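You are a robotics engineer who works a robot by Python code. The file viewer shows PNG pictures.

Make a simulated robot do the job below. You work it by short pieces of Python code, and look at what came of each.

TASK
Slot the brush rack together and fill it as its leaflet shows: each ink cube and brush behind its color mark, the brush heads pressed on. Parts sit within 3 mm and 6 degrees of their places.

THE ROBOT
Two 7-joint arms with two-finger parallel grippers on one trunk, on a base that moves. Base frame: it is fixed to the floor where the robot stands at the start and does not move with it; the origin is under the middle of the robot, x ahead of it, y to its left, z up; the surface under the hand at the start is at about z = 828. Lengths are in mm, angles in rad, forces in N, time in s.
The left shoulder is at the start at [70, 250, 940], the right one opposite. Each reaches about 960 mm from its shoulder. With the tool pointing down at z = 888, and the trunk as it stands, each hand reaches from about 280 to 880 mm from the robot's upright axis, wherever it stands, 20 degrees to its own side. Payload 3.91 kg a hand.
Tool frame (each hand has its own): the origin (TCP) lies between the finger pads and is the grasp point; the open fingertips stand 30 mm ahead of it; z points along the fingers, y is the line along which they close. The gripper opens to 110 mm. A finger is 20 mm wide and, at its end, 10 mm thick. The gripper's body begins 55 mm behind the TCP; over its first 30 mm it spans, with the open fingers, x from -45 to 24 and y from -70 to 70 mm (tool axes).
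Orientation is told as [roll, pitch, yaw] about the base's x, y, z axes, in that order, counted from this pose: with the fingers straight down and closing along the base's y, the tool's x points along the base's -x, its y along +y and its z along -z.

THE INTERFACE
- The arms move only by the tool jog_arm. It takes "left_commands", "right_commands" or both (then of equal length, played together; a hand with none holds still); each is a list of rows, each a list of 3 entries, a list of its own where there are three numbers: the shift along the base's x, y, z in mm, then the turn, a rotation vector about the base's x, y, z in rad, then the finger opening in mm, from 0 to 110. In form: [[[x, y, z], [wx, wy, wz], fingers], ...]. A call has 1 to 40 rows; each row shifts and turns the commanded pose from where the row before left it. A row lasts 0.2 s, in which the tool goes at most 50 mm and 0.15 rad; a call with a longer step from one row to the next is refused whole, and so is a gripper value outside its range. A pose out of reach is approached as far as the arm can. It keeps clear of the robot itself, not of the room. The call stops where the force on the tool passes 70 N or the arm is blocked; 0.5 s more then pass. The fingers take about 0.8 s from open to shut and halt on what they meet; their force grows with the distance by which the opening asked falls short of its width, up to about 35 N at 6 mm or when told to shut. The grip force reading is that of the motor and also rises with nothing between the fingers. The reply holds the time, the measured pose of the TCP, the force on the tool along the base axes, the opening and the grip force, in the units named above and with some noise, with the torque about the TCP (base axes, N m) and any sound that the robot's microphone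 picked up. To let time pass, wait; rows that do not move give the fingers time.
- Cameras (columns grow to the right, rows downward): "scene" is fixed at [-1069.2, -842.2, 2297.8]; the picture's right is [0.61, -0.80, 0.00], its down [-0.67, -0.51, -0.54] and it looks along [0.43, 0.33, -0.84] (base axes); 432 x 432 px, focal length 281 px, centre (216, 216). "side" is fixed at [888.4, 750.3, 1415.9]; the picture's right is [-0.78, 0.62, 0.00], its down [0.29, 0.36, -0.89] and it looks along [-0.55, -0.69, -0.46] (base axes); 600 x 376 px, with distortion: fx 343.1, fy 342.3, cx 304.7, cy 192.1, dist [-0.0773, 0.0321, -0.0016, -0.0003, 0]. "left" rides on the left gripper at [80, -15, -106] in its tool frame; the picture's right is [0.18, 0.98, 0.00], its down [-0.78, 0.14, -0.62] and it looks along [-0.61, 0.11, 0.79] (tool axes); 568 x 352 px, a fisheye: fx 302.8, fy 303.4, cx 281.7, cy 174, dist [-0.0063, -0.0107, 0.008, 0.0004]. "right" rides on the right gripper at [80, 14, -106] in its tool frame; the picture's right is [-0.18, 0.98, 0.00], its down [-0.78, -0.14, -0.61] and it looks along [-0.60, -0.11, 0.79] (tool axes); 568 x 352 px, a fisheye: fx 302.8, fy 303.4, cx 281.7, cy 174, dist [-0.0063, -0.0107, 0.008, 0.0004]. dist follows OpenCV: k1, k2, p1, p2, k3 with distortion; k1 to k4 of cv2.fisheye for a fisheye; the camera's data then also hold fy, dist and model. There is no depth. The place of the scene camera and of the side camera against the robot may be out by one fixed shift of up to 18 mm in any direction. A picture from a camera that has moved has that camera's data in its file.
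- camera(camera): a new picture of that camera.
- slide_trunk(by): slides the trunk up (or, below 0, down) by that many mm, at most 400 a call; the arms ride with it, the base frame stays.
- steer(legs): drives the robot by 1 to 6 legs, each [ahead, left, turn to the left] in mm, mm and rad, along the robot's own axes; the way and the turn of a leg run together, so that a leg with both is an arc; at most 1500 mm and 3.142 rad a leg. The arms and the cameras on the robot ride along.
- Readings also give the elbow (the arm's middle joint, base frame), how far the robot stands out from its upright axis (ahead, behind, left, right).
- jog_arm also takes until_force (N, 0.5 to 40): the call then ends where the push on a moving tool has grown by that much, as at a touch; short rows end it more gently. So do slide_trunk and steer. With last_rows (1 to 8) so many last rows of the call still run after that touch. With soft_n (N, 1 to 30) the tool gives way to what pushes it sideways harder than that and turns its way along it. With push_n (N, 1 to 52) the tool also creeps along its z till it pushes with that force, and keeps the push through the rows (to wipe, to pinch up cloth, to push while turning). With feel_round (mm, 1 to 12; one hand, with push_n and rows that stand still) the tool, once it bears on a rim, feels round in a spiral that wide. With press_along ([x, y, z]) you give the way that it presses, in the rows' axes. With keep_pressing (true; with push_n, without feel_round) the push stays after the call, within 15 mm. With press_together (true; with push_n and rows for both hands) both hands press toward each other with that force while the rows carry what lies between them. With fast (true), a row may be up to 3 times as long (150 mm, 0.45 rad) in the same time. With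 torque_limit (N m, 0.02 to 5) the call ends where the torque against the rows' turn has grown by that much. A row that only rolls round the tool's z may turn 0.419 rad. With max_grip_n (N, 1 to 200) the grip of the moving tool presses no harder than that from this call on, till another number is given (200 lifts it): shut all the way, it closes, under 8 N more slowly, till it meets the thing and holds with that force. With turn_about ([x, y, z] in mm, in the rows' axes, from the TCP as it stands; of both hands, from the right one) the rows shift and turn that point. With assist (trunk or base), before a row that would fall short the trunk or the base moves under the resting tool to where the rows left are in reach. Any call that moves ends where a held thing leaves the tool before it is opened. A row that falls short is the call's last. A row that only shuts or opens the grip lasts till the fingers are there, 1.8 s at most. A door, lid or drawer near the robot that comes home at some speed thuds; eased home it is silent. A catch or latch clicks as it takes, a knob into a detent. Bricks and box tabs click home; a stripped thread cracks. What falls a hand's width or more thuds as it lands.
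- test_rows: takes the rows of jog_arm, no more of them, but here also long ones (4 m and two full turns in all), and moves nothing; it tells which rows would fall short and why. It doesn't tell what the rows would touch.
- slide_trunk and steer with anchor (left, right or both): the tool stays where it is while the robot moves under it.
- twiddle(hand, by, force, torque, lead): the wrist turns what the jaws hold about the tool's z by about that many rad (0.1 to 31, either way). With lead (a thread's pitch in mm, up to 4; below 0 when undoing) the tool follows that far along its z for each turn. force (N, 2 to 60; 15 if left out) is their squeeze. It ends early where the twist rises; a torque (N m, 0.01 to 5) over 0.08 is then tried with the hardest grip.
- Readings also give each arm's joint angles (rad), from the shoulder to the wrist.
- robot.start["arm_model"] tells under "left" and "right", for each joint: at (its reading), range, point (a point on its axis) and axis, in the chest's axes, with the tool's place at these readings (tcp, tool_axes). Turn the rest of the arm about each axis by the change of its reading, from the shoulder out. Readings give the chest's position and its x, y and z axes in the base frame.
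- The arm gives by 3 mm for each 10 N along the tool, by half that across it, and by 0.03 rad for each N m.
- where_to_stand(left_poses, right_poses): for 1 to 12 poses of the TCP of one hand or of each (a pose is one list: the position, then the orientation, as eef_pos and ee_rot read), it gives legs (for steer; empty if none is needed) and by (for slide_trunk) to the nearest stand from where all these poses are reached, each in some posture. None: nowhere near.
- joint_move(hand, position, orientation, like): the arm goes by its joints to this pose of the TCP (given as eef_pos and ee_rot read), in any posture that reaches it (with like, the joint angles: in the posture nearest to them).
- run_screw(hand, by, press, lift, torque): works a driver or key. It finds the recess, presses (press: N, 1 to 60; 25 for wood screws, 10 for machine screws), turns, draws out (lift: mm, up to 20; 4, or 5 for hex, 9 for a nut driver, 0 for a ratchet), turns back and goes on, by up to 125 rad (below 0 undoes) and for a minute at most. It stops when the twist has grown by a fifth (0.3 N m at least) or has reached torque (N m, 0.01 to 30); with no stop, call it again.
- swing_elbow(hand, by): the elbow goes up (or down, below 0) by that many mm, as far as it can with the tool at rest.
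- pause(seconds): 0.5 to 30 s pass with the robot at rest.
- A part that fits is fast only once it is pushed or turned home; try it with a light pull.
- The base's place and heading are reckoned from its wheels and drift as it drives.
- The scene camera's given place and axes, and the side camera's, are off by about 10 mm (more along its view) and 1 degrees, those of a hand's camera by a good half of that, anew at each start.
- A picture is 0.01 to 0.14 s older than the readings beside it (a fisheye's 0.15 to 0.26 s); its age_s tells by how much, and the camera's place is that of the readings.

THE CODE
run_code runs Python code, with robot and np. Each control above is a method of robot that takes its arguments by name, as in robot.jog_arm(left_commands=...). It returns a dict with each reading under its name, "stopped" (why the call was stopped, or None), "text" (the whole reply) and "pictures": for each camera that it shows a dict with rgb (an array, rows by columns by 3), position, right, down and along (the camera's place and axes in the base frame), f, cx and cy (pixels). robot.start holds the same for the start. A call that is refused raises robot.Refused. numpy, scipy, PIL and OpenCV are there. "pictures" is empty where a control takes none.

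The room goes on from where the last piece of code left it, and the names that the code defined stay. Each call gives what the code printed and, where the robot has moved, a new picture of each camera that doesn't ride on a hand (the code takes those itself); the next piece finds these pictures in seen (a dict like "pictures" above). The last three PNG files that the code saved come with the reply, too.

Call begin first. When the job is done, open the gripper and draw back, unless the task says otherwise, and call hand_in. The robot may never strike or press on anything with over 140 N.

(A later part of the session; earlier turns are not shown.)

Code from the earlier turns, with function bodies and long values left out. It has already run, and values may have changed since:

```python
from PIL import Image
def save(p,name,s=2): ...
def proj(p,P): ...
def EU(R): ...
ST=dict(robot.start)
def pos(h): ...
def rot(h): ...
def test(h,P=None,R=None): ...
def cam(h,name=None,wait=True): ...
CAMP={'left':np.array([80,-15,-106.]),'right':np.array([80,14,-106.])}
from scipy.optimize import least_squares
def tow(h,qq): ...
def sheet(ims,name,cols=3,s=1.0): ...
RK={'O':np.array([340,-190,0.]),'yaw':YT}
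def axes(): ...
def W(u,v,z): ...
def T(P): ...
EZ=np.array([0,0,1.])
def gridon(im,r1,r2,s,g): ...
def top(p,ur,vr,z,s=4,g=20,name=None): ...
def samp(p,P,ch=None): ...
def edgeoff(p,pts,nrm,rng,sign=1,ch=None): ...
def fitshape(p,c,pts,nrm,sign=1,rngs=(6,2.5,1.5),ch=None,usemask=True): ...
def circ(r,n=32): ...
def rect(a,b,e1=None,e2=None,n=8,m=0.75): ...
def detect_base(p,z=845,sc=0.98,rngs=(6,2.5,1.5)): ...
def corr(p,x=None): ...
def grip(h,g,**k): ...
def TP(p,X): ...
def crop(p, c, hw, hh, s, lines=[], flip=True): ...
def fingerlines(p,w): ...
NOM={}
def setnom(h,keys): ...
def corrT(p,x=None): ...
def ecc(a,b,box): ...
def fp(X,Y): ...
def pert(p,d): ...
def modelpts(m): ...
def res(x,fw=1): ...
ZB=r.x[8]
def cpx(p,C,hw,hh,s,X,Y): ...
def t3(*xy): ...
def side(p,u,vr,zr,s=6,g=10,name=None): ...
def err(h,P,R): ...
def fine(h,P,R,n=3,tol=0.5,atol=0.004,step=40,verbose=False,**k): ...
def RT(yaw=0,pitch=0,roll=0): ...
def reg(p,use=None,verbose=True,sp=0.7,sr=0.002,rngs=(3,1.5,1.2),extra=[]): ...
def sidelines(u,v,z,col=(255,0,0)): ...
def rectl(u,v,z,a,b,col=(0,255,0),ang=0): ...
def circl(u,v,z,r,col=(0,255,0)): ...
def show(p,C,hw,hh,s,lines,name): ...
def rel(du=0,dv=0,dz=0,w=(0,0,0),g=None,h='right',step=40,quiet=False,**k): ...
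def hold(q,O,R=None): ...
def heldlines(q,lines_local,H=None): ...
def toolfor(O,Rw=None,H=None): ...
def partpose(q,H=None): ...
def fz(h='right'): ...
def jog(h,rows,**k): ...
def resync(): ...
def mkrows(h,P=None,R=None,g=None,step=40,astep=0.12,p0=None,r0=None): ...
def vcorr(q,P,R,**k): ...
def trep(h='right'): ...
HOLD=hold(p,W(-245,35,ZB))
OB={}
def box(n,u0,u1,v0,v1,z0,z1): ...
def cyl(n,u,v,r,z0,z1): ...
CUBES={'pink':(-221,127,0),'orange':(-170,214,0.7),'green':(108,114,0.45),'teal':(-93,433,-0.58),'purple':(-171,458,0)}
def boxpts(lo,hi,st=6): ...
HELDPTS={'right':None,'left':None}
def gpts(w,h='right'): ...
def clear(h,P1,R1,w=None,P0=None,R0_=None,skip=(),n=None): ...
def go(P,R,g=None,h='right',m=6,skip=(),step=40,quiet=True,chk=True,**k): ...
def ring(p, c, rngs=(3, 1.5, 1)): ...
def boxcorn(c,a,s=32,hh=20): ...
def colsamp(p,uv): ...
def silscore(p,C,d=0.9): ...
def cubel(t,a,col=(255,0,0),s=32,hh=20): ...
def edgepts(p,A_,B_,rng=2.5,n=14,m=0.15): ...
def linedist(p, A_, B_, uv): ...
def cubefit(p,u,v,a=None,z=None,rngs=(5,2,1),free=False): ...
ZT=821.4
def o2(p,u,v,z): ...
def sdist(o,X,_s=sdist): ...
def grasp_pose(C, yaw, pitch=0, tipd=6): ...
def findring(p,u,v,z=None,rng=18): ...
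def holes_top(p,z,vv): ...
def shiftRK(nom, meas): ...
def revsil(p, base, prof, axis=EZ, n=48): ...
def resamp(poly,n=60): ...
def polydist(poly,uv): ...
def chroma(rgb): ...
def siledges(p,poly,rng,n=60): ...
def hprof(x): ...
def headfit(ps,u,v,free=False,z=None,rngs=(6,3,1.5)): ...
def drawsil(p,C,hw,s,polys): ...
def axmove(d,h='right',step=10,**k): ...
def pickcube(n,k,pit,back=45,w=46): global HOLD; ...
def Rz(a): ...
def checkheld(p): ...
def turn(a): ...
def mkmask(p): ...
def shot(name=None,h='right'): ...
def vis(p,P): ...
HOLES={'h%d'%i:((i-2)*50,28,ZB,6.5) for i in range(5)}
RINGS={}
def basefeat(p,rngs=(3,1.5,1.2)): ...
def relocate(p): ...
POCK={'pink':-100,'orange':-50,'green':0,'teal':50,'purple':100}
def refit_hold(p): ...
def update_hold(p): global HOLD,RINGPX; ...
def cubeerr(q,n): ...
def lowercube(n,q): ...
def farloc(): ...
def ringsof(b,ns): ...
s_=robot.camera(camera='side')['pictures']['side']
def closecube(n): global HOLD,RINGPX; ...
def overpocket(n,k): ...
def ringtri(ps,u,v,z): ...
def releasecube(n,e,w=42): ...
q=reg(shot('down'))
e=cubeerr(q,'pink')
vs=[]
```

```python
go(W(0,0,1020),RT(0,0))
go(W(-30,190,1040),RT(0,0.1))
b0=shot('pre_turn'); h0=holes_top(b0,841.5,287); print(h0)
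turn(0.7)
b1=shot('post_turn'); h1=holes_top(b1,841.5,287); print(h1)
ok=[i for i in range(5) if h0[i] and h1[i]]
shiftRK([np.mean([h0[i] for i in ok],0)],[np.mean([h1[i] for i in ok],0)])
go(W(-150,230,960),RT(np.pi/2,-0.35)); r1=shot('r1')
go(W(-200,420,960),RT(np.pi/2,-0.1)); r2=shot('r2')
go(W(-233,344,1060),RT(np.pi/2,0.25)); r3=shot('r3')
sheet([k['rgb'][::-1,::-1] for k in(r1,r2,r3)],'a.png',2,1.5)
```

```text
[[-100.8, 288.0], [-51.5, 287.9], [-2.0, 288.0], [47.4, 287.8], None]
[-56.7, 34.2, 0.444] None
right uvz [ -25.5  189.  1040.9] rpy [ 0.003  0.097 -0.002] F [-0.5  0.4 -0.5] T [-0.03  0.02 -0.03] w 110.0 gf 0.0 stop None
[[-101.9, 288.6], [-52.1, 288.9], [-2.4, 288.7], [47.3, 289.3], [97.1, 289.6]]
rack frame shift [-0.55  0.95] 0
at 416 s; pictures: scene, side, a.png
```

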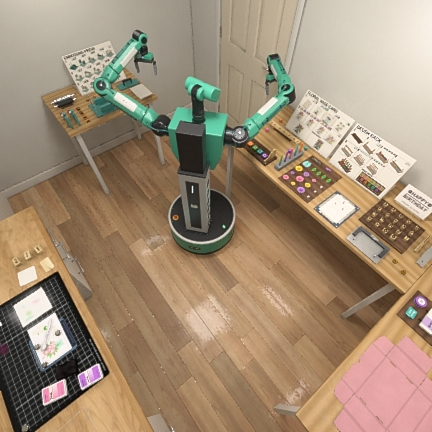

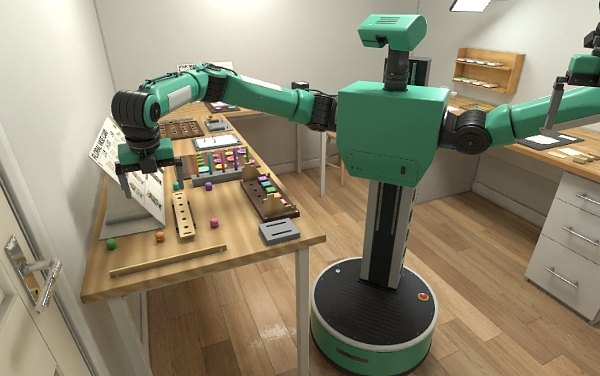

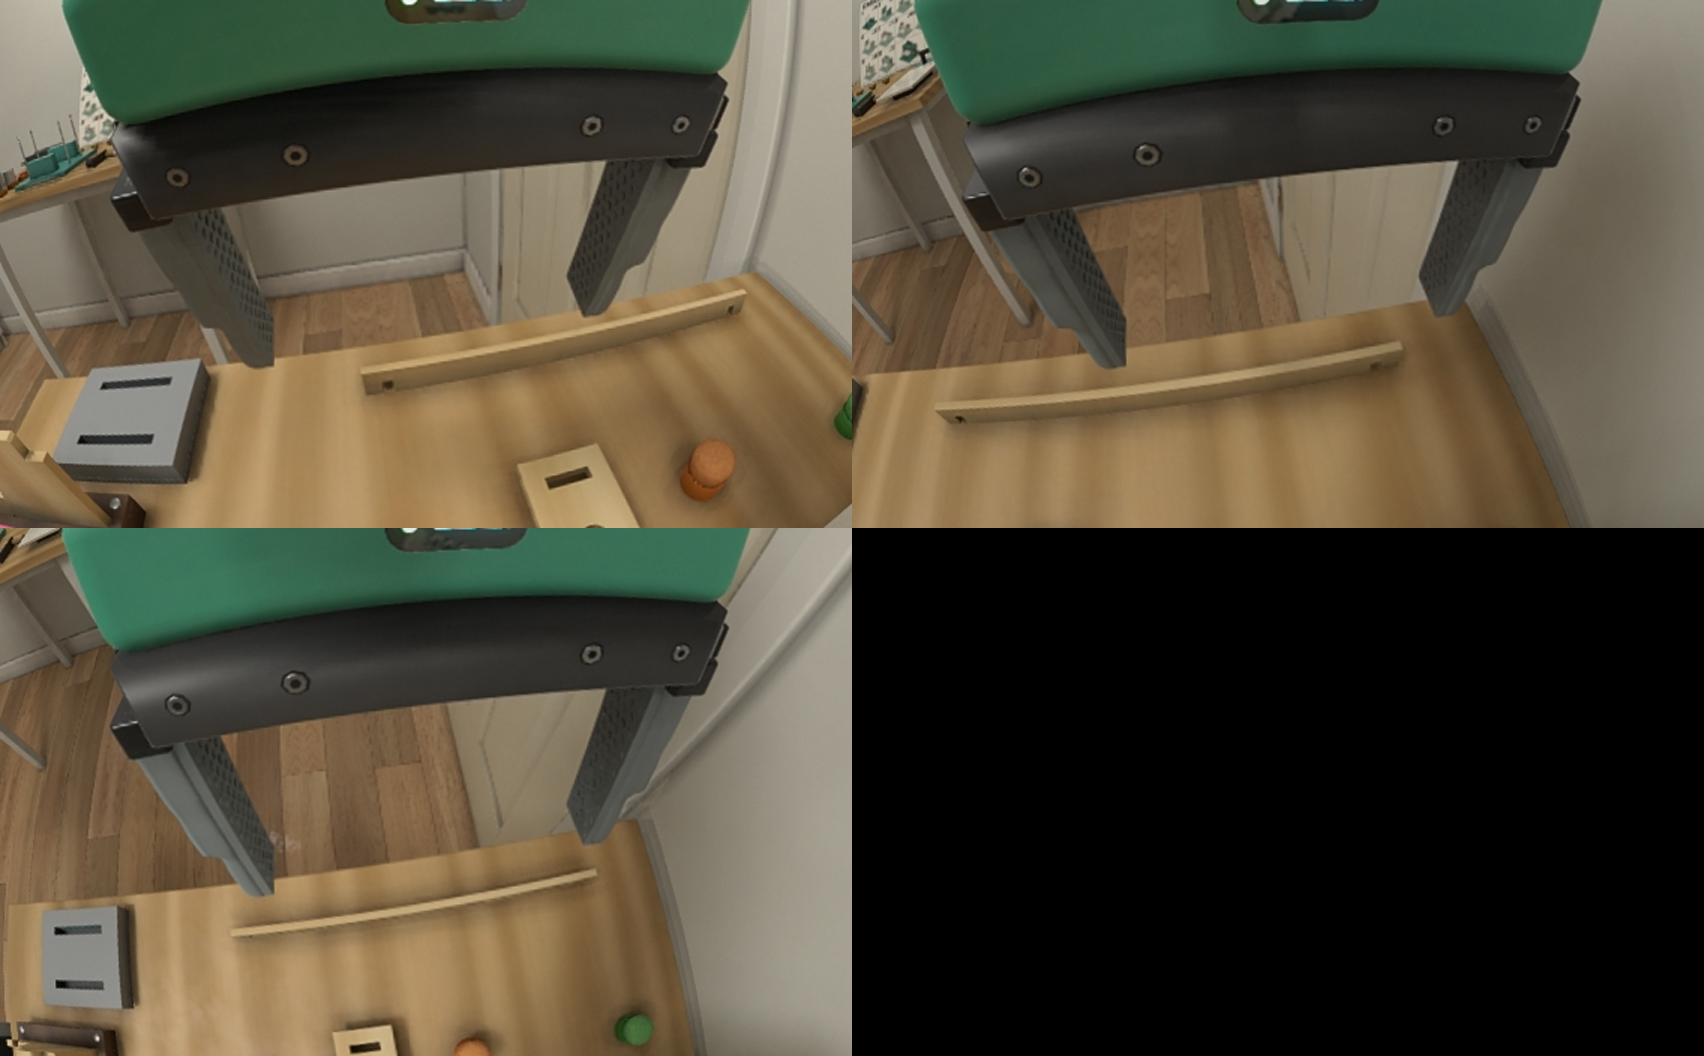

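```python
sheet([side(r1,-230,(185,285),(812,852),8,5),side(r1,-230,(405,505),(812,852),8,5),side(r2,-230,(185,285),(812,852),8,5),side(r2,-230,(405,505),(812,852),8,5)],'a.png',2)
sheet([top(k,(-255,-210),vr,841.4,8,5) for k in(r3,r2) for vr in((180,240),(450,510))],'b.png',4)
```

```text
at 416 s; pictures: a.png, b.png
```

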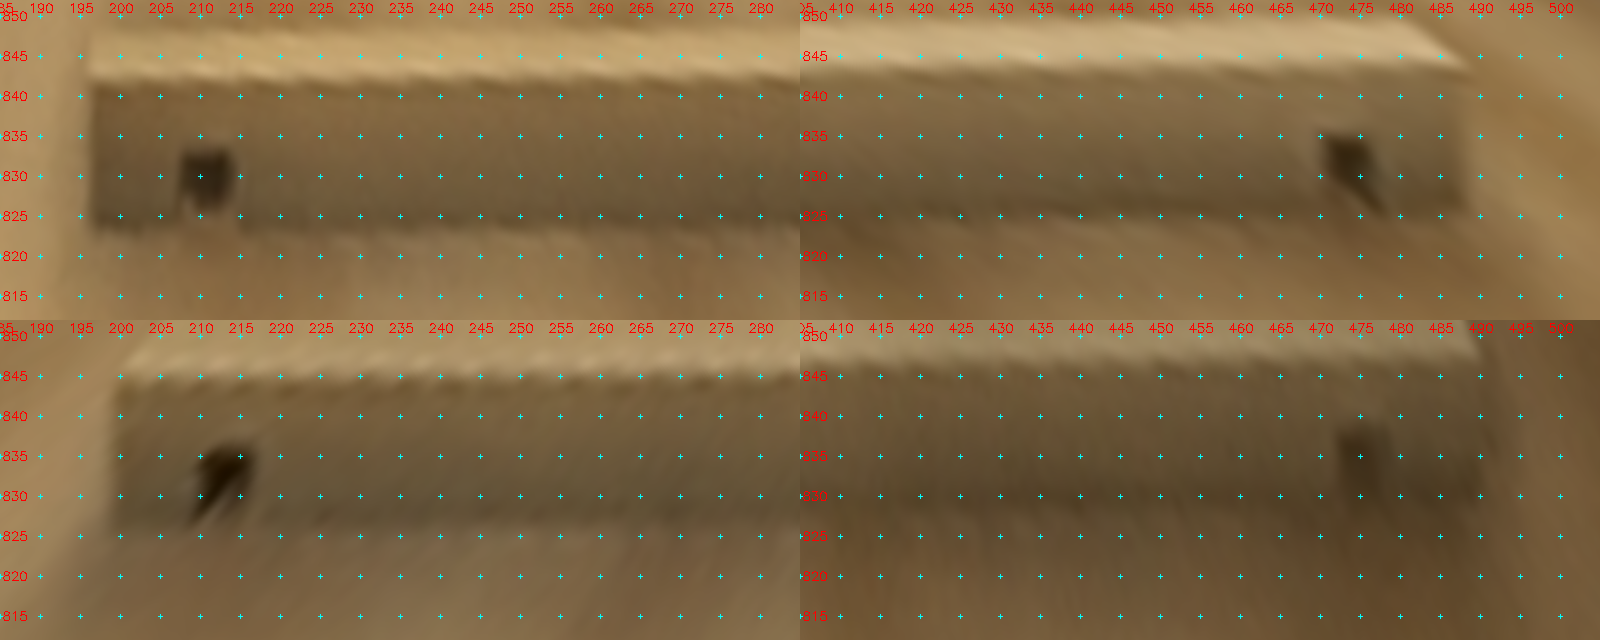

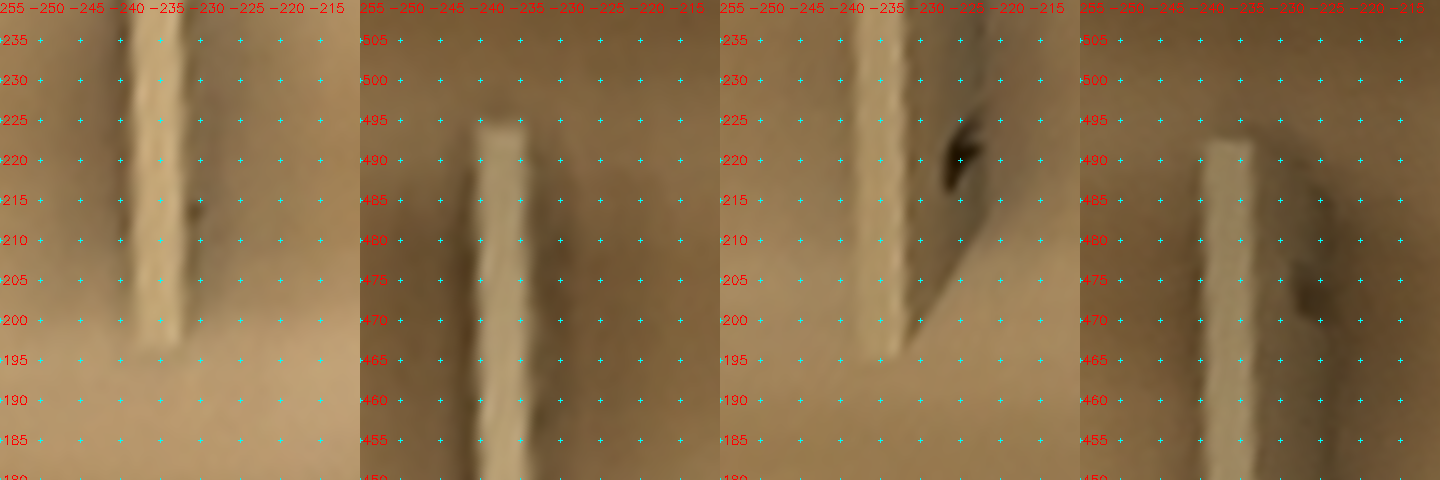

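```python
ZTB=839.4
rs=[]
for P,R in((W(-170,350,1010),RT(np.pi/2,0.1)),(W(-160,340,1040),RT(np.pi/2,0.2)),(W(-170,345,1020),RT(np.pi/2+0.25,0.05))):
    go(P,R,g=8); rs.append(shot())
for k in rs+[b1]: print(holes_top(k,ZTB,288.5))
sheet([k['rgb'][::-1,::-1] for k in rs],'a.png',2,1.5)
```

```text
[None, None, None, None, None]
[[-102.3, 289.5], None, None, None, None]
[None, None, None, None, None]
[[-101.7, 288.8], [-51.7, 289.1], [-1.6, 288.9], [48.5, 289.5], [98.6, 289.8]]
at 421 s; pictures: scene, side, a.png
```

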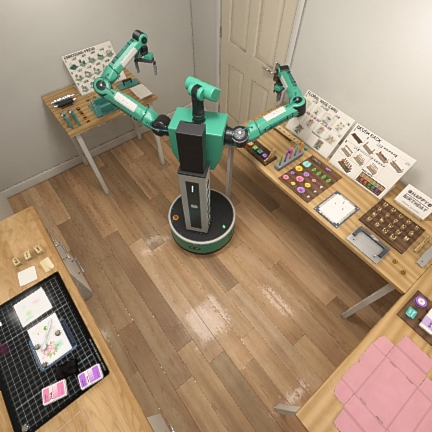

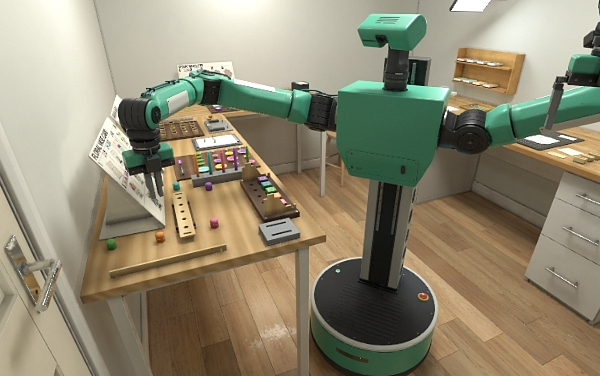

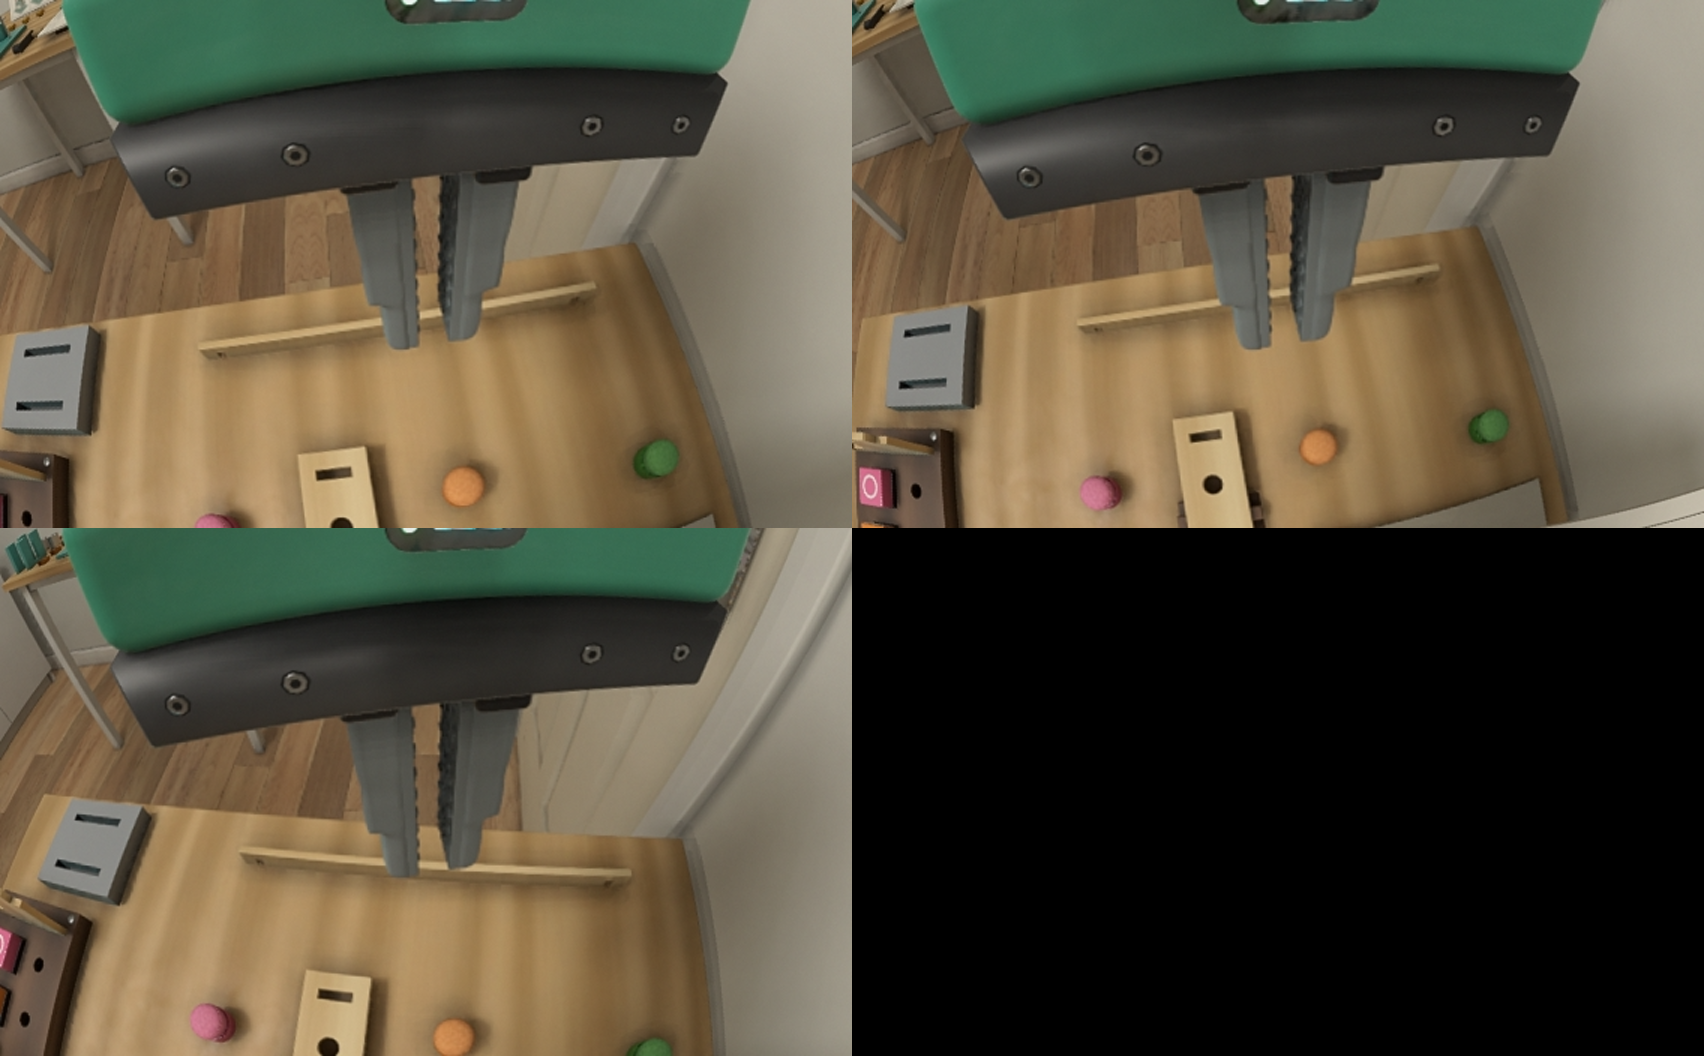

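```python
def railfit(p,z=841.4,u0=-235,u1=-237.3,v0=196,v1=494):
    U,V=axes(); us=[];vs_=np.r_[np.linspace(v0+6,v0+70,9),np.linspace(v1-70,v1-6,9)]
    for v in vs_:
        uc=u0+(u1-u0)*(v-v0)/(v1-v0); c=W(uc,v,z)
        o,g=edgeoff(p,np.array([c+3*U,c-3*U]),np.array([U,-U]),2.2,-1); us.append(uc+(o[0]-o[1])/2 if vis(p,c) else np.nan)
    us=np.array(us); ok=np.isfinite(us); r=least_squares(lambda x:x[0]+x[1]*(vs_[ok]-345)-us[ok],[-236,0],loss='cauchy',f_scale=0.3).x
    ends=[]
    for v,s in((v0,-1),(v1,1)):
        pts=np.array([W(r[0]+r[1]*(v-345)+d,v,z) for d in(-1.2,0,1.2)]); o,g=edgeoff(p,pts,np.array([V*s]*3),4,-1); ends.append(v+s*np.median(o))
    return r,np.array(ends)
def slotfit(p,u,v,z=None):
    r=fitshape(p,W(u,v,ZTB if z is None else z),*rect(7,23,m=0.6),rngs=(3,1.5,1.2)); return None if r is None else np.round(np.r_[T(r[0])[:2],r[1],r[2]],2)
for k in rs+[r1,r3,r2]:
    r,en=railfit(k); hv=vis(k,W(-115,366,ZT+np.array([0,26.]))).all()
    h=headfit([k],-115,367)[0][:2] if hv else None
    print(np.round(r,4),np.round(en,1),'len %.1f mid %.2f'%(en[1]-en[0],en.mean()),'head',h,'slot',slotfit(k,-137,289))
sheet([top(k,(-250,-220),vr,841.4,8,5) for k in rs for vr in((180,220),(470,510))],'a.png',6)
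```

```text
[-235.3573   -0.0071] [196.8 493.9] len 297.1 mid 345.35 head [-116.43  366.09] slot [-136.74  288.88   -0.21    0.09]
[-236.2736   -0.0061] [196.9 494.7] len 297.8 mid 345.80 head [-116.93  366.26] slot [-137.14  289.52   -0.18    0.1 ]
[-236.3922   -0.0062] [196.8 493.2] len 296.4 mid 345.00 head [-117.21  365.14] slot [-137.75  288.33   -0.2     0.11]
[-234.8154   -0.0072] [195.8 492.3] len 296.5 mid 344.05 head [-116.16  364.7 ] slot [-137.05  288.93   -0.08    0.08]
[-236.276    -0.0071] [196.7 494.1] len 297.4 mid 345.40 head None slot None
[-235.7069   -0.0056] [195.2 492.4] len 297.2 mid 343.80 head None slot None
at 421 s; pictures: a.png
```

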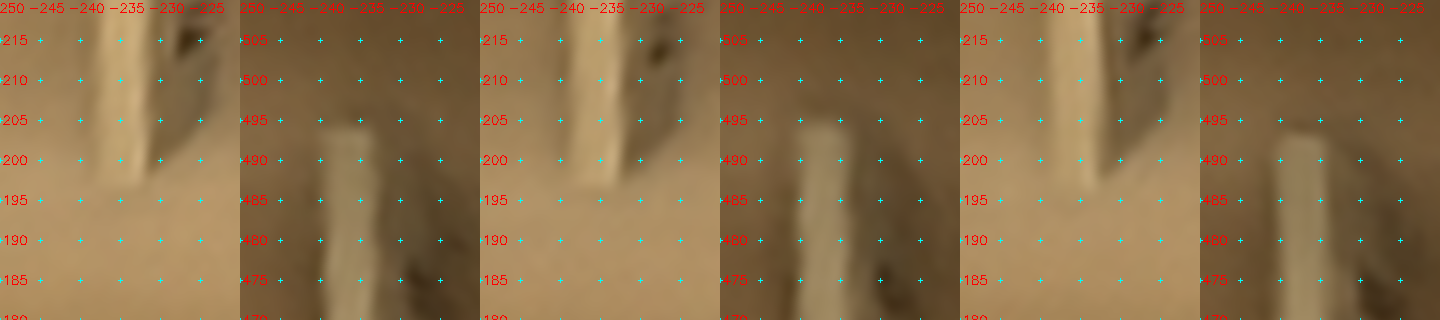

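```python
RAIL=dict(u=-236.,v=345.4,a=0.0065); SLOTL=(-137.2,288.9); OH=(-116.85,365.85)
box('rail',-240.5,-231.5,196,495,ZT,841.5); box('topbar',-151,148,266,312,ZT,840); cyl('head_orange',*OH,13,ZT,848)
go(W(-200,330,1000),RT(0.5,0),g=20)
go(W(RAIL['u'],RAIL['v'],900),RT(RAIL['a']),g=20)
def railreg(p):
    ex=[]; s=slotfit(p,*SLOTL)
    if s is not None and s[3]<0.25: ex.append(('slot',W(*SLOTL,ZTB),W(s[0],s[1],ZTB)))
    h,e=headfit([p],*OH); ex.append(('head',W(*OH,ZT+13),W(h[0],h[1],ZT+13)))
    r=fitshape(p,W(-102.2,289.1,ZTB),*circ(6.6),rngs=(3,1.5,1.2))
    if r and r[2]<0.25: ex.append(('hole',W(-102.2,289.1,ZTB),r[0]))
    return reg(p,use=[],extra=ex,sp=1.0)
def raill(u,v,z,a,col=(255,0,0)): return [rectl(u,v,z,6,298,col,a),rectl(u,v,z-20,6,298,(0,255,0),a)]
def dense(ls,n=12): return [(np.concatenate([np.linspace(a,b,n) for a,b in zip(L[:-1],L[1:])]),c) for L,c in ls]
q=railreg(shot())
show(q,W(-210,330,841),160,90,4.5,dense(raill(RAIL['u'],RAIL['v'],841.4,RAIL['a'])),'a.png');
```

```text
feat [('slot', [-1.4, 0.2]), ('head', [-2.5, -0.7]), ('hole', [-1.6, 0.2])]
true tcp [-236.08  345.83  900.68] d [ 0.72 -0.19  1.38] [-0.0014 -0.0022 -0.0028] rms px 0.23
at 425 s; pictures: scene, side, a.png
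```

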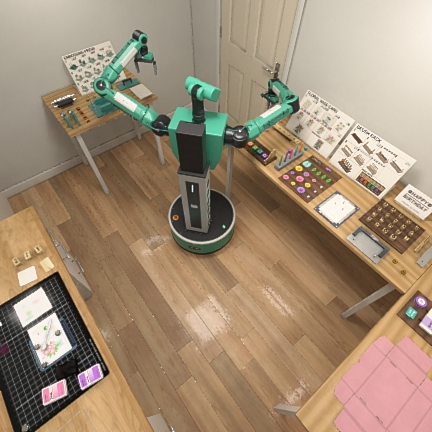

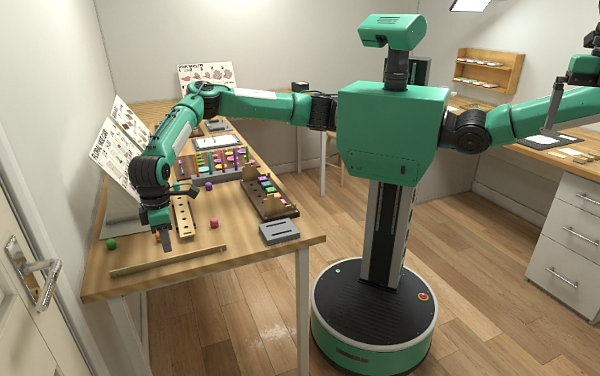

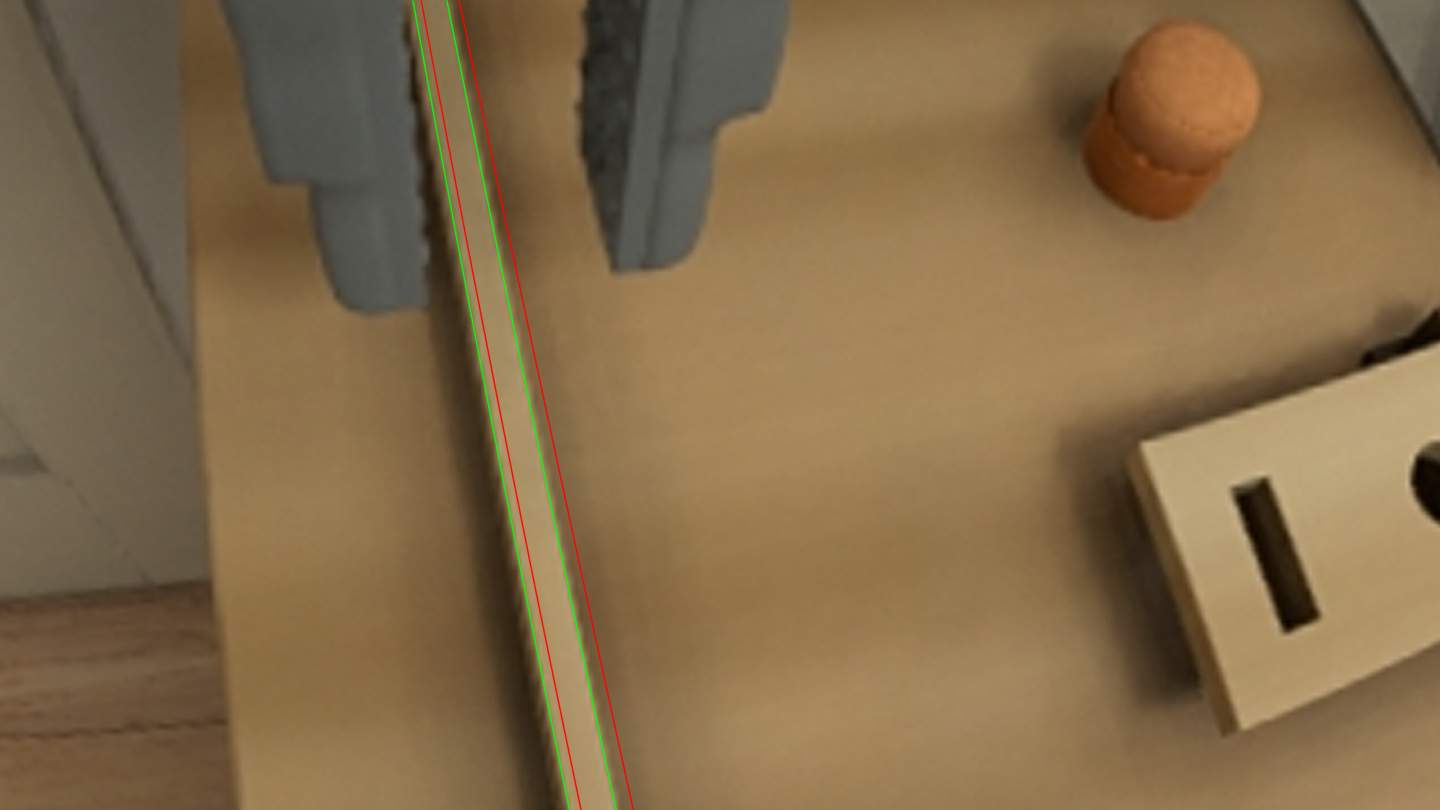

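```python
def railline(p,C,d,z0=None,ts=np.arange(-70,-8,4.),rng=2.8):
    # centre line of the rail's top face near C along direction d; returns sideways offset at C and the angle
    n=np.cross(d,EZ); o=[];tt=[]
    for t in ts:
        c=C+t*d
        if not vis(p,np.array([c+4*n,c-4*n])).all(): continue
        e,g=edgeoff(p,np.array([c+3*n,c-3*n]),np.array([n,-n]),rng,-1); o.append(((e[0]-e[1])/2,6+e[0]+e[1])); tt.append(t)
    o=np.array(o); tt=np.array(tt); r=least_squares(lambda x:x[0]+x[1]*tt-o[:,0],[0,0],loss='cauchy',f_scale=0.15)
    return r.x[0],-r.x[1],np.median(o[:,1]),len(tt),np.median(np.abs(r.fun))
U,V=axes(); d=np.cos(RAIL['a'])*V-np.sin(RAIL['a'])*U
x=railline(q,W(-237.5,345.4,840.8),d,ts=np.arange(-70,60,4.)); print(x)
vcorr(q,W(-237.5+x[0],345.4,860.3),RT(RAIL['a']+x[1]),step=6,until_force=4)
q=railreg(shot()); x=railline(q,W(-237.5,345.4,840.8),d); print(x,'rail u',-237.5+x[0],'tool yaw',EU(q['R'])[2]-RK['yaw'])
show(q,W(-210,330,841),160,90,4.5,dense(raill(-237.5+x[0],RAIL['v'],840.8,RAIL['a']+x[1])),'a.png');
```

```text
(np.float64(-0.22707930331526033), np.float64(0.0015068745835338131), np.float64(6.000000000000005), 27, np.float64(0.08009305248232781))
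right uvz [-237.4  343.3  859.9] rpy [-0.003  0.     0.009] F [-0.4  0.1 -0.4] T [ 0.01 -0.03  0.  ] w 19.9 gf 0.0 stop None
feat [('slot', [-0.1, -1.1]), ('head', [-1.6, -2.2]), ('hole', [-0.1, -1.2])]
true tcp [-237.8   344.28  861.08] d [-0.3   1.13  0.98] [-0.0016 -0.0053 -0.0021] rms px 0.31
(np.float64(-0.12337299079623752), np.float64(-0.0032644364643792004), np.float64(5.900000000000006), 16, np.float64(0.020190593012579777)) rail u -237.62337299079624 tool yaw 0.006759757096524377
at 428 s; pictures: scene, side, a.png
```

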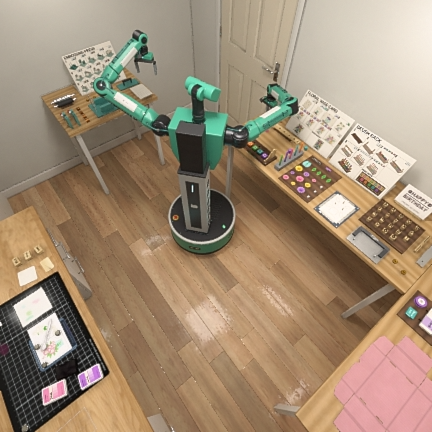

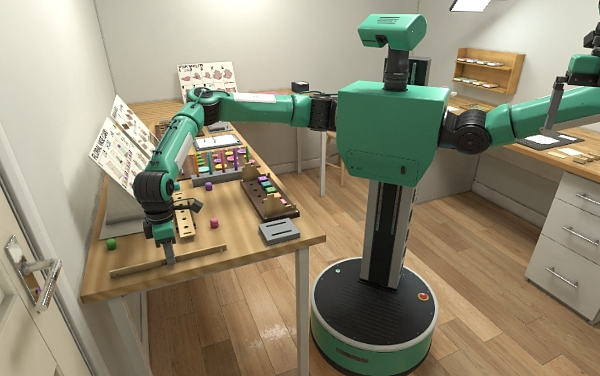

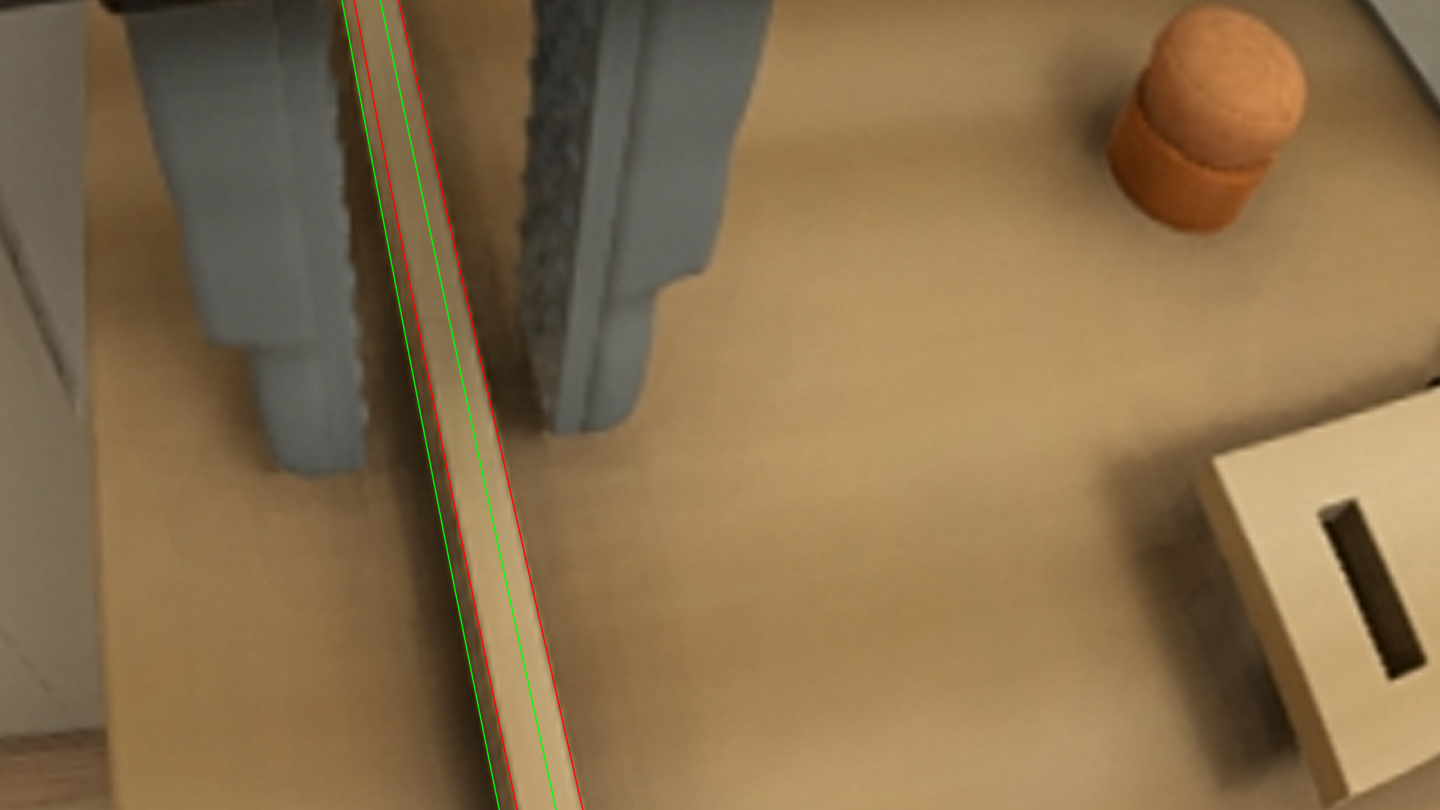

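```python
def railreg(p):
    ex=[]; s=slotfit(p,*SLOTL)
    if s is not None and s[3]<0.25: ex.append(('slot',W(*SLOTL,ZTB),W(s[0],s[1],ZTB)))
    r=fitshape(p,W(-102.2,289.1,ZTB),*circ(6.6),rngs=(3,1.5,1.2))
    if r and r[2]<0.25: ex.append(('hole',W(-102.2,289.1,ZTB),r[0]))
    return reg(p,use=[],extra=ex,sp=1.0,sr=0.0015)
rel(0.1,0.8,0,g=10); rel(g=0)
q=railreg(shot('rail_held')); x=railline(q,W(-237.5,345.4,840.8),d); print(x)
HOLD=hold(q,W(-237.5+x[0],345.4,840.8),Rz(RAIL['a']+x[1])); print(np.round(HOLD[0],2),np.round(HOLD[1],4))
HELDPTS['right']=HOLD[0]+boxpts((-3,-149,-20),(3,149,0),5)@HOLD[1].T; OB.pop('rail')
RL=dense([(np.array([[-3,-149,0],[3,-149,0],[3,149,0],[-3,149,0],[-3,-149,0.]]),(255,0,0)),(np.array([[-3,-149,-20],[-3,149,-20.]]),(0,255,0))])
rel(dz=20,step=3,until_force=5)
rel(dz=30,step=8)
p=shot('rail_up')
def heldrail(p):
    O=p['tcp']+p['R']@HOLD[0]; Rw=p['R']@HOLD[1]; return np.round(railline(p,O,Rw[:,1]),4)
print(heldrail(p))
sheet([crop(k,(281,100),60,100,4,heldlines(k,RL)) for k in(q,p)],'a.png',2)
s_=robot.camera(camera='side')['pictures']['side']; Image.fromarray(crop(s_,proj(s_,W(-237,345,880)),90,50,7,heldlines(p,RL),flip=False)).save('b.png')
```

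```text
right uvz [-237.5  345.   860.2] rpy [0.002 0.009 0.008] F [ 0.3 -0.3 -0.2] T [-0.02  0.01  0.  ] w 9.6 gf 0.0 stop None
right uvz [-237.5  345.1  860.1] rpy [0.002 0.009 0.008] F [-0.1 -0.   0. ] T [-0.01 -0.02  0.06] w 5.3 gf 34.9 stop None
feat [('slot', [0.1, -0.5]), ('hole', [-0.1, -0.6])]
true tcp [-237.9   345.51  860.31] d [-0.31  0.43  0.21] [-0.0002  0.0001  0.0004] rms px 0.08
(np.float64(-0.7154451115462295), np.float64(-0.0016778907838401467), np.float64(5.800000000000004), 14, np.float64(0.01493265529695914))
[-0.06  0.28 19.51] [[ 0.0034 -1.      0.009 ]
 [-1.     -0.0034  0.0018]
 [-0.0017 -0.009  -1.    ]]
right uvz [-237.6  345.9  880.1] rpy [0.002 0.009 0.008] F [ 0.6  0.7 -0.6] T [-0.01 -0.02  0.  ] w 5.3 gf 34.7 stop None
right uvz [-238.1  346.1  910.5] rpy [0.    0.009 0.008] F [ 0.3  0.3 -0.2] T [-0.    0.01  0.01] w 5.3 gf 35.2 stop None
Traceback (most recent call last):
  File "code77", line 18, in <module>
    print(heldrail(p))
          ~~~~~~~~^^^
  File "code77", line 17, in heldrail
    O=p['tcp']+p['R']@HOLD[0]; Rw=p['R']@HOLD[1]; return np.round(railline(p,O,Rw[:,1]),4)
                                                                  ~~~~~~~~^^^^^^^^^^^^^
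  File "code76", line 9, in railline
    o=np.array(o); tt=np.array(tt); r=least_squares(lambda x:x[0]+x[1]*tt-o[:,0],[0,0],loss='cauchy',f_scale=0.15)
                                      ~~~~~~~~~~~~~^^^^^^^^^^^^^^^^^^^^^^^^^^^^^^^^^^^^^^^^^^^^^^^^^^^^^^^^^^^^^^^
  File "code76", line 9, in <lambda>
    o=np.array(o); tt=np.array(tt); r=least_squares(lambda x:x[0]+x[1]*tt-o[:,0],[0,0],loss='cauchy',f_scale=0.15)
                                                                          ~^^^^^
IndexError: too many indices for array: array is 1-dimensional, but 2 were indexed
at 433 s; pictures: scene, side
```

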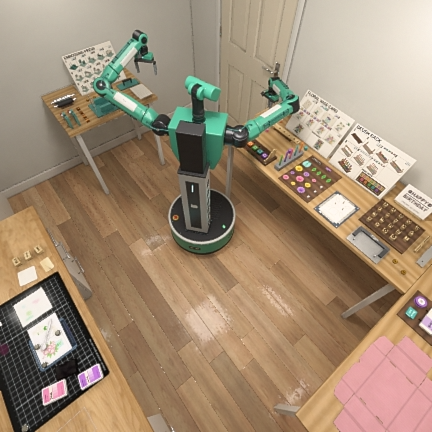

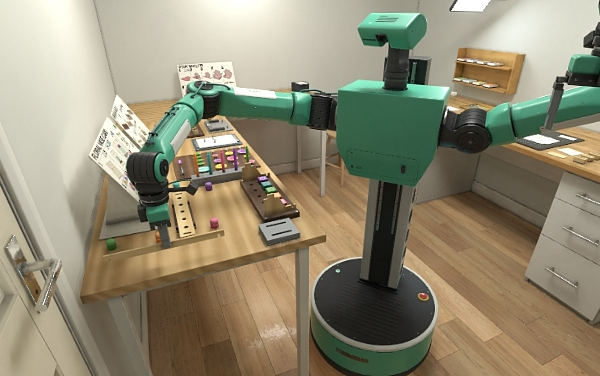

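```python
def heldrail(p):
    p=dict(p); p['held']=None; p['mask']=mkmask(p)
    O=p['tcp']+p['R']@HOLD[0]; Rw=p['R']@HOLD[1]; return np.round(railline(p,O,Rw[:,1]),4)
print(heldrail(q),heldrail(p))
go(W(-230,320,990),RT(0,0),step=20)
go(W(-170,200,1010),RT(0.8,0),step=20,astep=0.07)
go(W(-60,150,1010),RT(np.pi/2,0),step=20,astep=0.07)
print(heldrail(shot()))
turn(-0.7)
go(W(-20,-10,1010),RT(np.pi/2,0),step=20)
p=shot('loc'); print(heldrail(p)); print([(n,np.round(T(m)[:2]-T(c)[:2],1).tolist()) for n,c,m in basefeat(p,(6,2.5,1.5))])
sheet([crop(k,(281,100),60,100,4,heldlines(k,RL)) for k in(q,p)],'a.png',2)
save(p['rgb'][::-1,::-1],'b.png',2)
```

```text
[-0.0164  0.0003  5.8    14.      0.0082] [ 0.0606 -0.0003  5.7    14.      0.0473]
[-0.1651  0.0001  5.5    14.      0.0124]
[-56.1, 27.6, -0.259] None
right uvz [ -56.7  151.5 1010.1] rpy [0.002 0.002 1.564] F [-0.4  1.1 -0.5] T [0.01 0.   0.  ] w 5.3 gf 34.8 stop None
[-0.0542  0.0001  5.9    14.      0.076 ]
[('h1', [4.1, -1.3]), ('h2', [4.0, -1.6])]
at 450 s; pictures: scene, side, a.png, b.png
```

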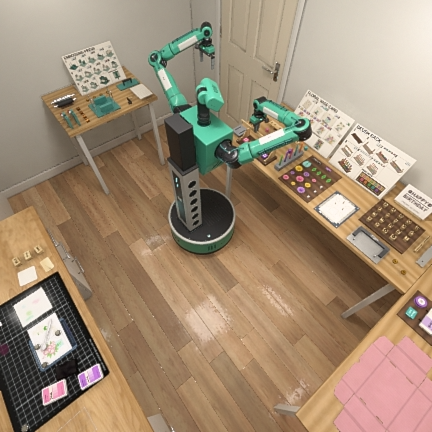

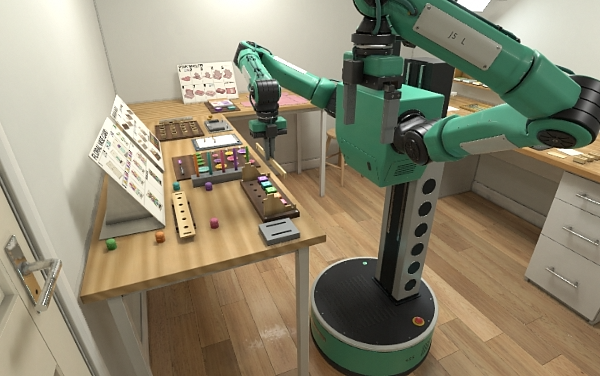

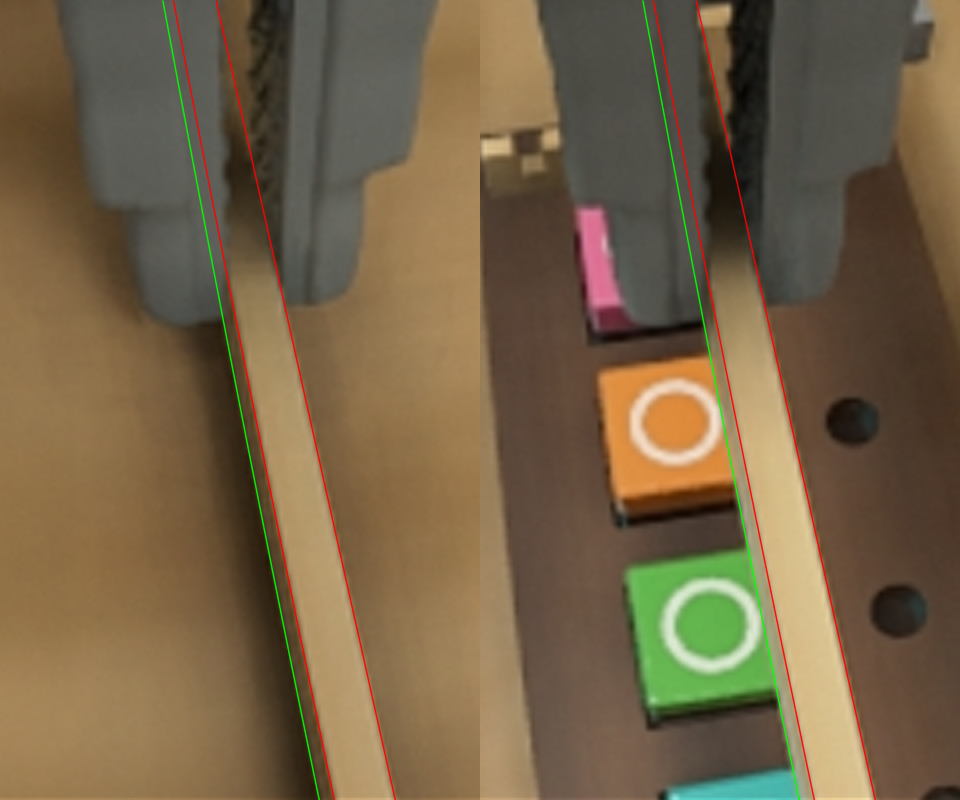

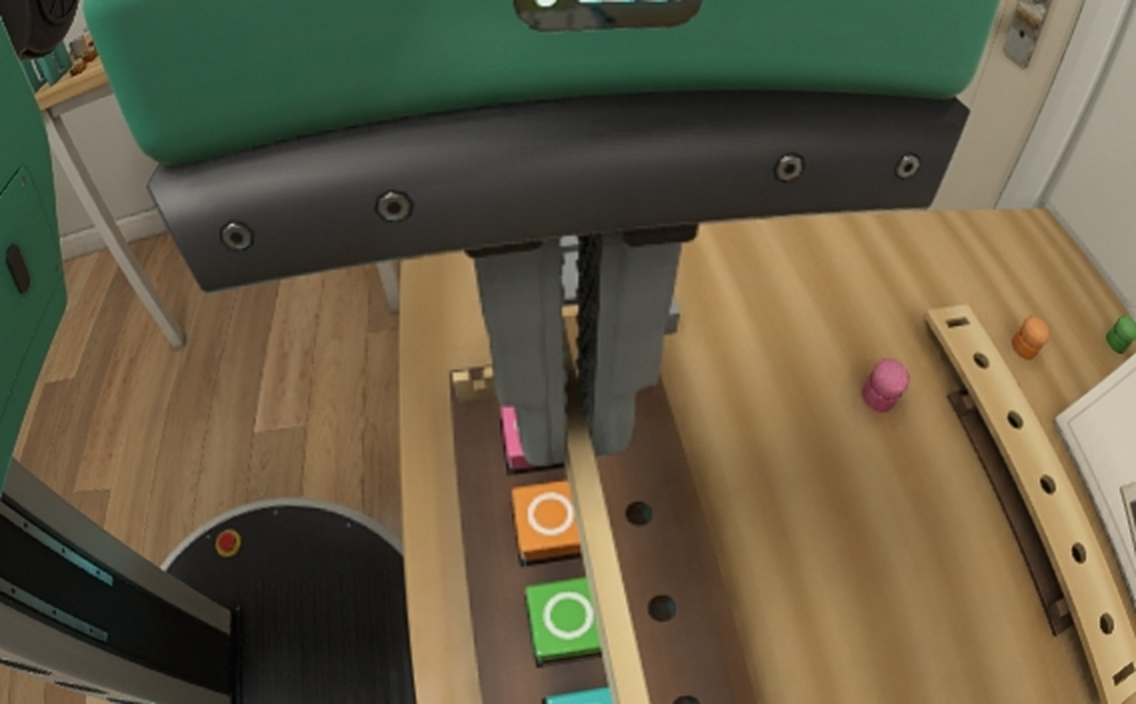

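```python
shiftRK([(0,28)],[(4.05,26.5)])
go(W(0,-45,990),RT(np.pi/2,0.0),step=20)
p=shot('loc'); relocate(p)
RR=lambda: Rz(np.pi/2)
P,R=toolfor(W(0,-43,ZB+20+40),RR()); go(P,R,step=15)
P,R=toolfor(W(0,-43,ZB+20+26),RR()); go(P,R,step=7,m=3)
def railpose(q):
    O=q['tcp']+q['R']@HOLD[0]; Rw=q['R']@HOLD[1]
    return [np.round(T(O+Rw@np.array([0,s,-20.]))-[0,0,ZB],2) for s in(135,0,-135)]
q=reg(shot('rail_over')); print(railpose(q),heldrail(q))
print(T(pos('left')),ST['left_joint angles'])
Rv=RT(0,-0.45)
for C in (W(-150,-150,985),W(-160,-120,1000)):
    P=C-Rv@CAMP['left']; print(T(P),clear('left',P,Rv,110,P,Rv,n=1),test('left',P,Rv)[:300])
```

```text
rack frame shift [ 4.05 -1.5 ] 0
[('h1', [-0.3, -0.3]), ('h2', [-0.4, -0.7]), ('h3', [-0.5, -1.0]), ('r_teal', [-0.9, -1.0])]
rack frame shift [-0.65 -0.65] -0.0072
feat [('h1', [-0.9, 0.4]), ('h2', [-1.1, 0.6]), ('h3', [-1.0, 0.7]), ('r_teal', [-1.0, 0.6])]
true tcp [  0.9  -43.51 905.37] d [ 0.93 -0.51 -0.03] [ 0.0006  0.0002 -0.0013] rms px 0.07
[array([-134.12,  -43.25,   27.01]), array([  0.87, -43.84,  26.53]), array([135.87, -44.44,  26.06])] [-0.7813  0.      7.5    14.      0.0308]
[-538.61078223  -34.54728232 1250.4       ] [2.889, 1.143, -2.248, 1.78, 2.162, -2.018, 0.597]
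[-165.          -31.8578852   924.34984988] [('finger:sideL_sl3', 23.5), ('finger:sideL_sl2', 25.0), ('finger:sideL_hi', 26.1), ('finger:sideL_sl1', 28.7)] every row is in reach
[-175.           -1.8578852   939.34984988] [('finger:sideL_tab', 12.1), ('finger:sideL_sl3', 14.8), ('finger:sideL_hi', 14.9), ('finger:sideL_sl2', 22.2)] every row is in reach
at 455 s; pictures: scene, side
```

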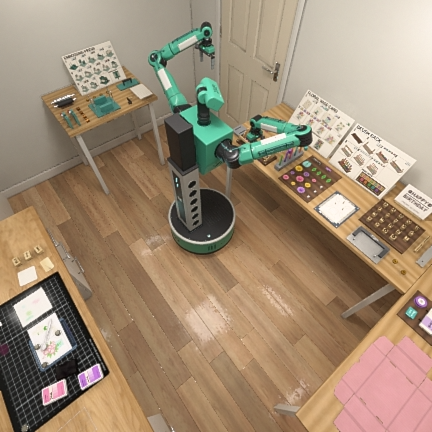

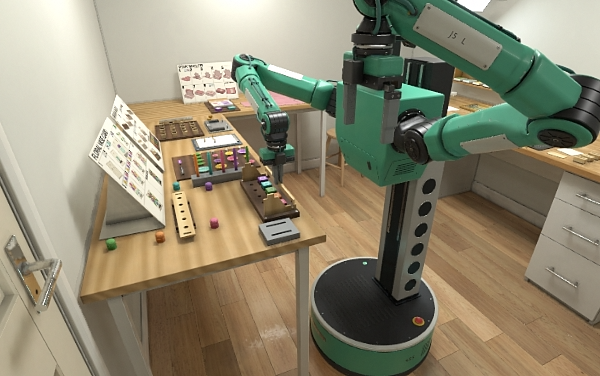

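```python
box('railheld',-150,150,-48,-39,ZB+25,ZB+47); box('righthand',-55,110,-118,30,ZB+60,1200)
Rv=RT(0,-0.5); P=W(-160,-195,1000)-Rv@CAMP['left']; print(T(P))
go(W(-330,-60,1100),RT(0,-0.3),h='left')
go(P,Rv,h='left',step=25,m=15); trep('left')
l=cam('left','l0'); corr(l); setnom('left',['l0'])
NOM['left']=(np.array([80,-15,-106.]),NOM['left'][1])
l=shot('l0','left'); save(l['rgb'][::-1,::-1],'a.png',2.5)
print([(n,np.round(T(m)[:2]-T(c)[:2],1).tolist()) for n,c,m in basefeat(l,(7,3,1.5))])
```

```text
[-175.          -73.97428796  945.33029153]
Traceback (most recent call last):
  File "code80", line 5, in <module>
    go(P,Rv,h='left',step=25,m=15); trep('left')
    ~~^^^^^^^^^^^^^^^^^^^^^^^^^^^^
  File "code46", line 55, in go
    if 'every row' not in t: raise Exception(t[:400])
                             ^^^^^^^^^^^^^^^^^^^^^^^^
Exception: left hand would fall short: row 3, 4, 5, 6 (row 3: joint 4 at its end (1 is at the shoulder); short by 13.0 mm and 0.017 rad; the last pose is in reach with the trunk moved by -50.0 mm; with assist the robot looks for a place from which the rows are in reach)
at 458 s; pictures: scene, side
```

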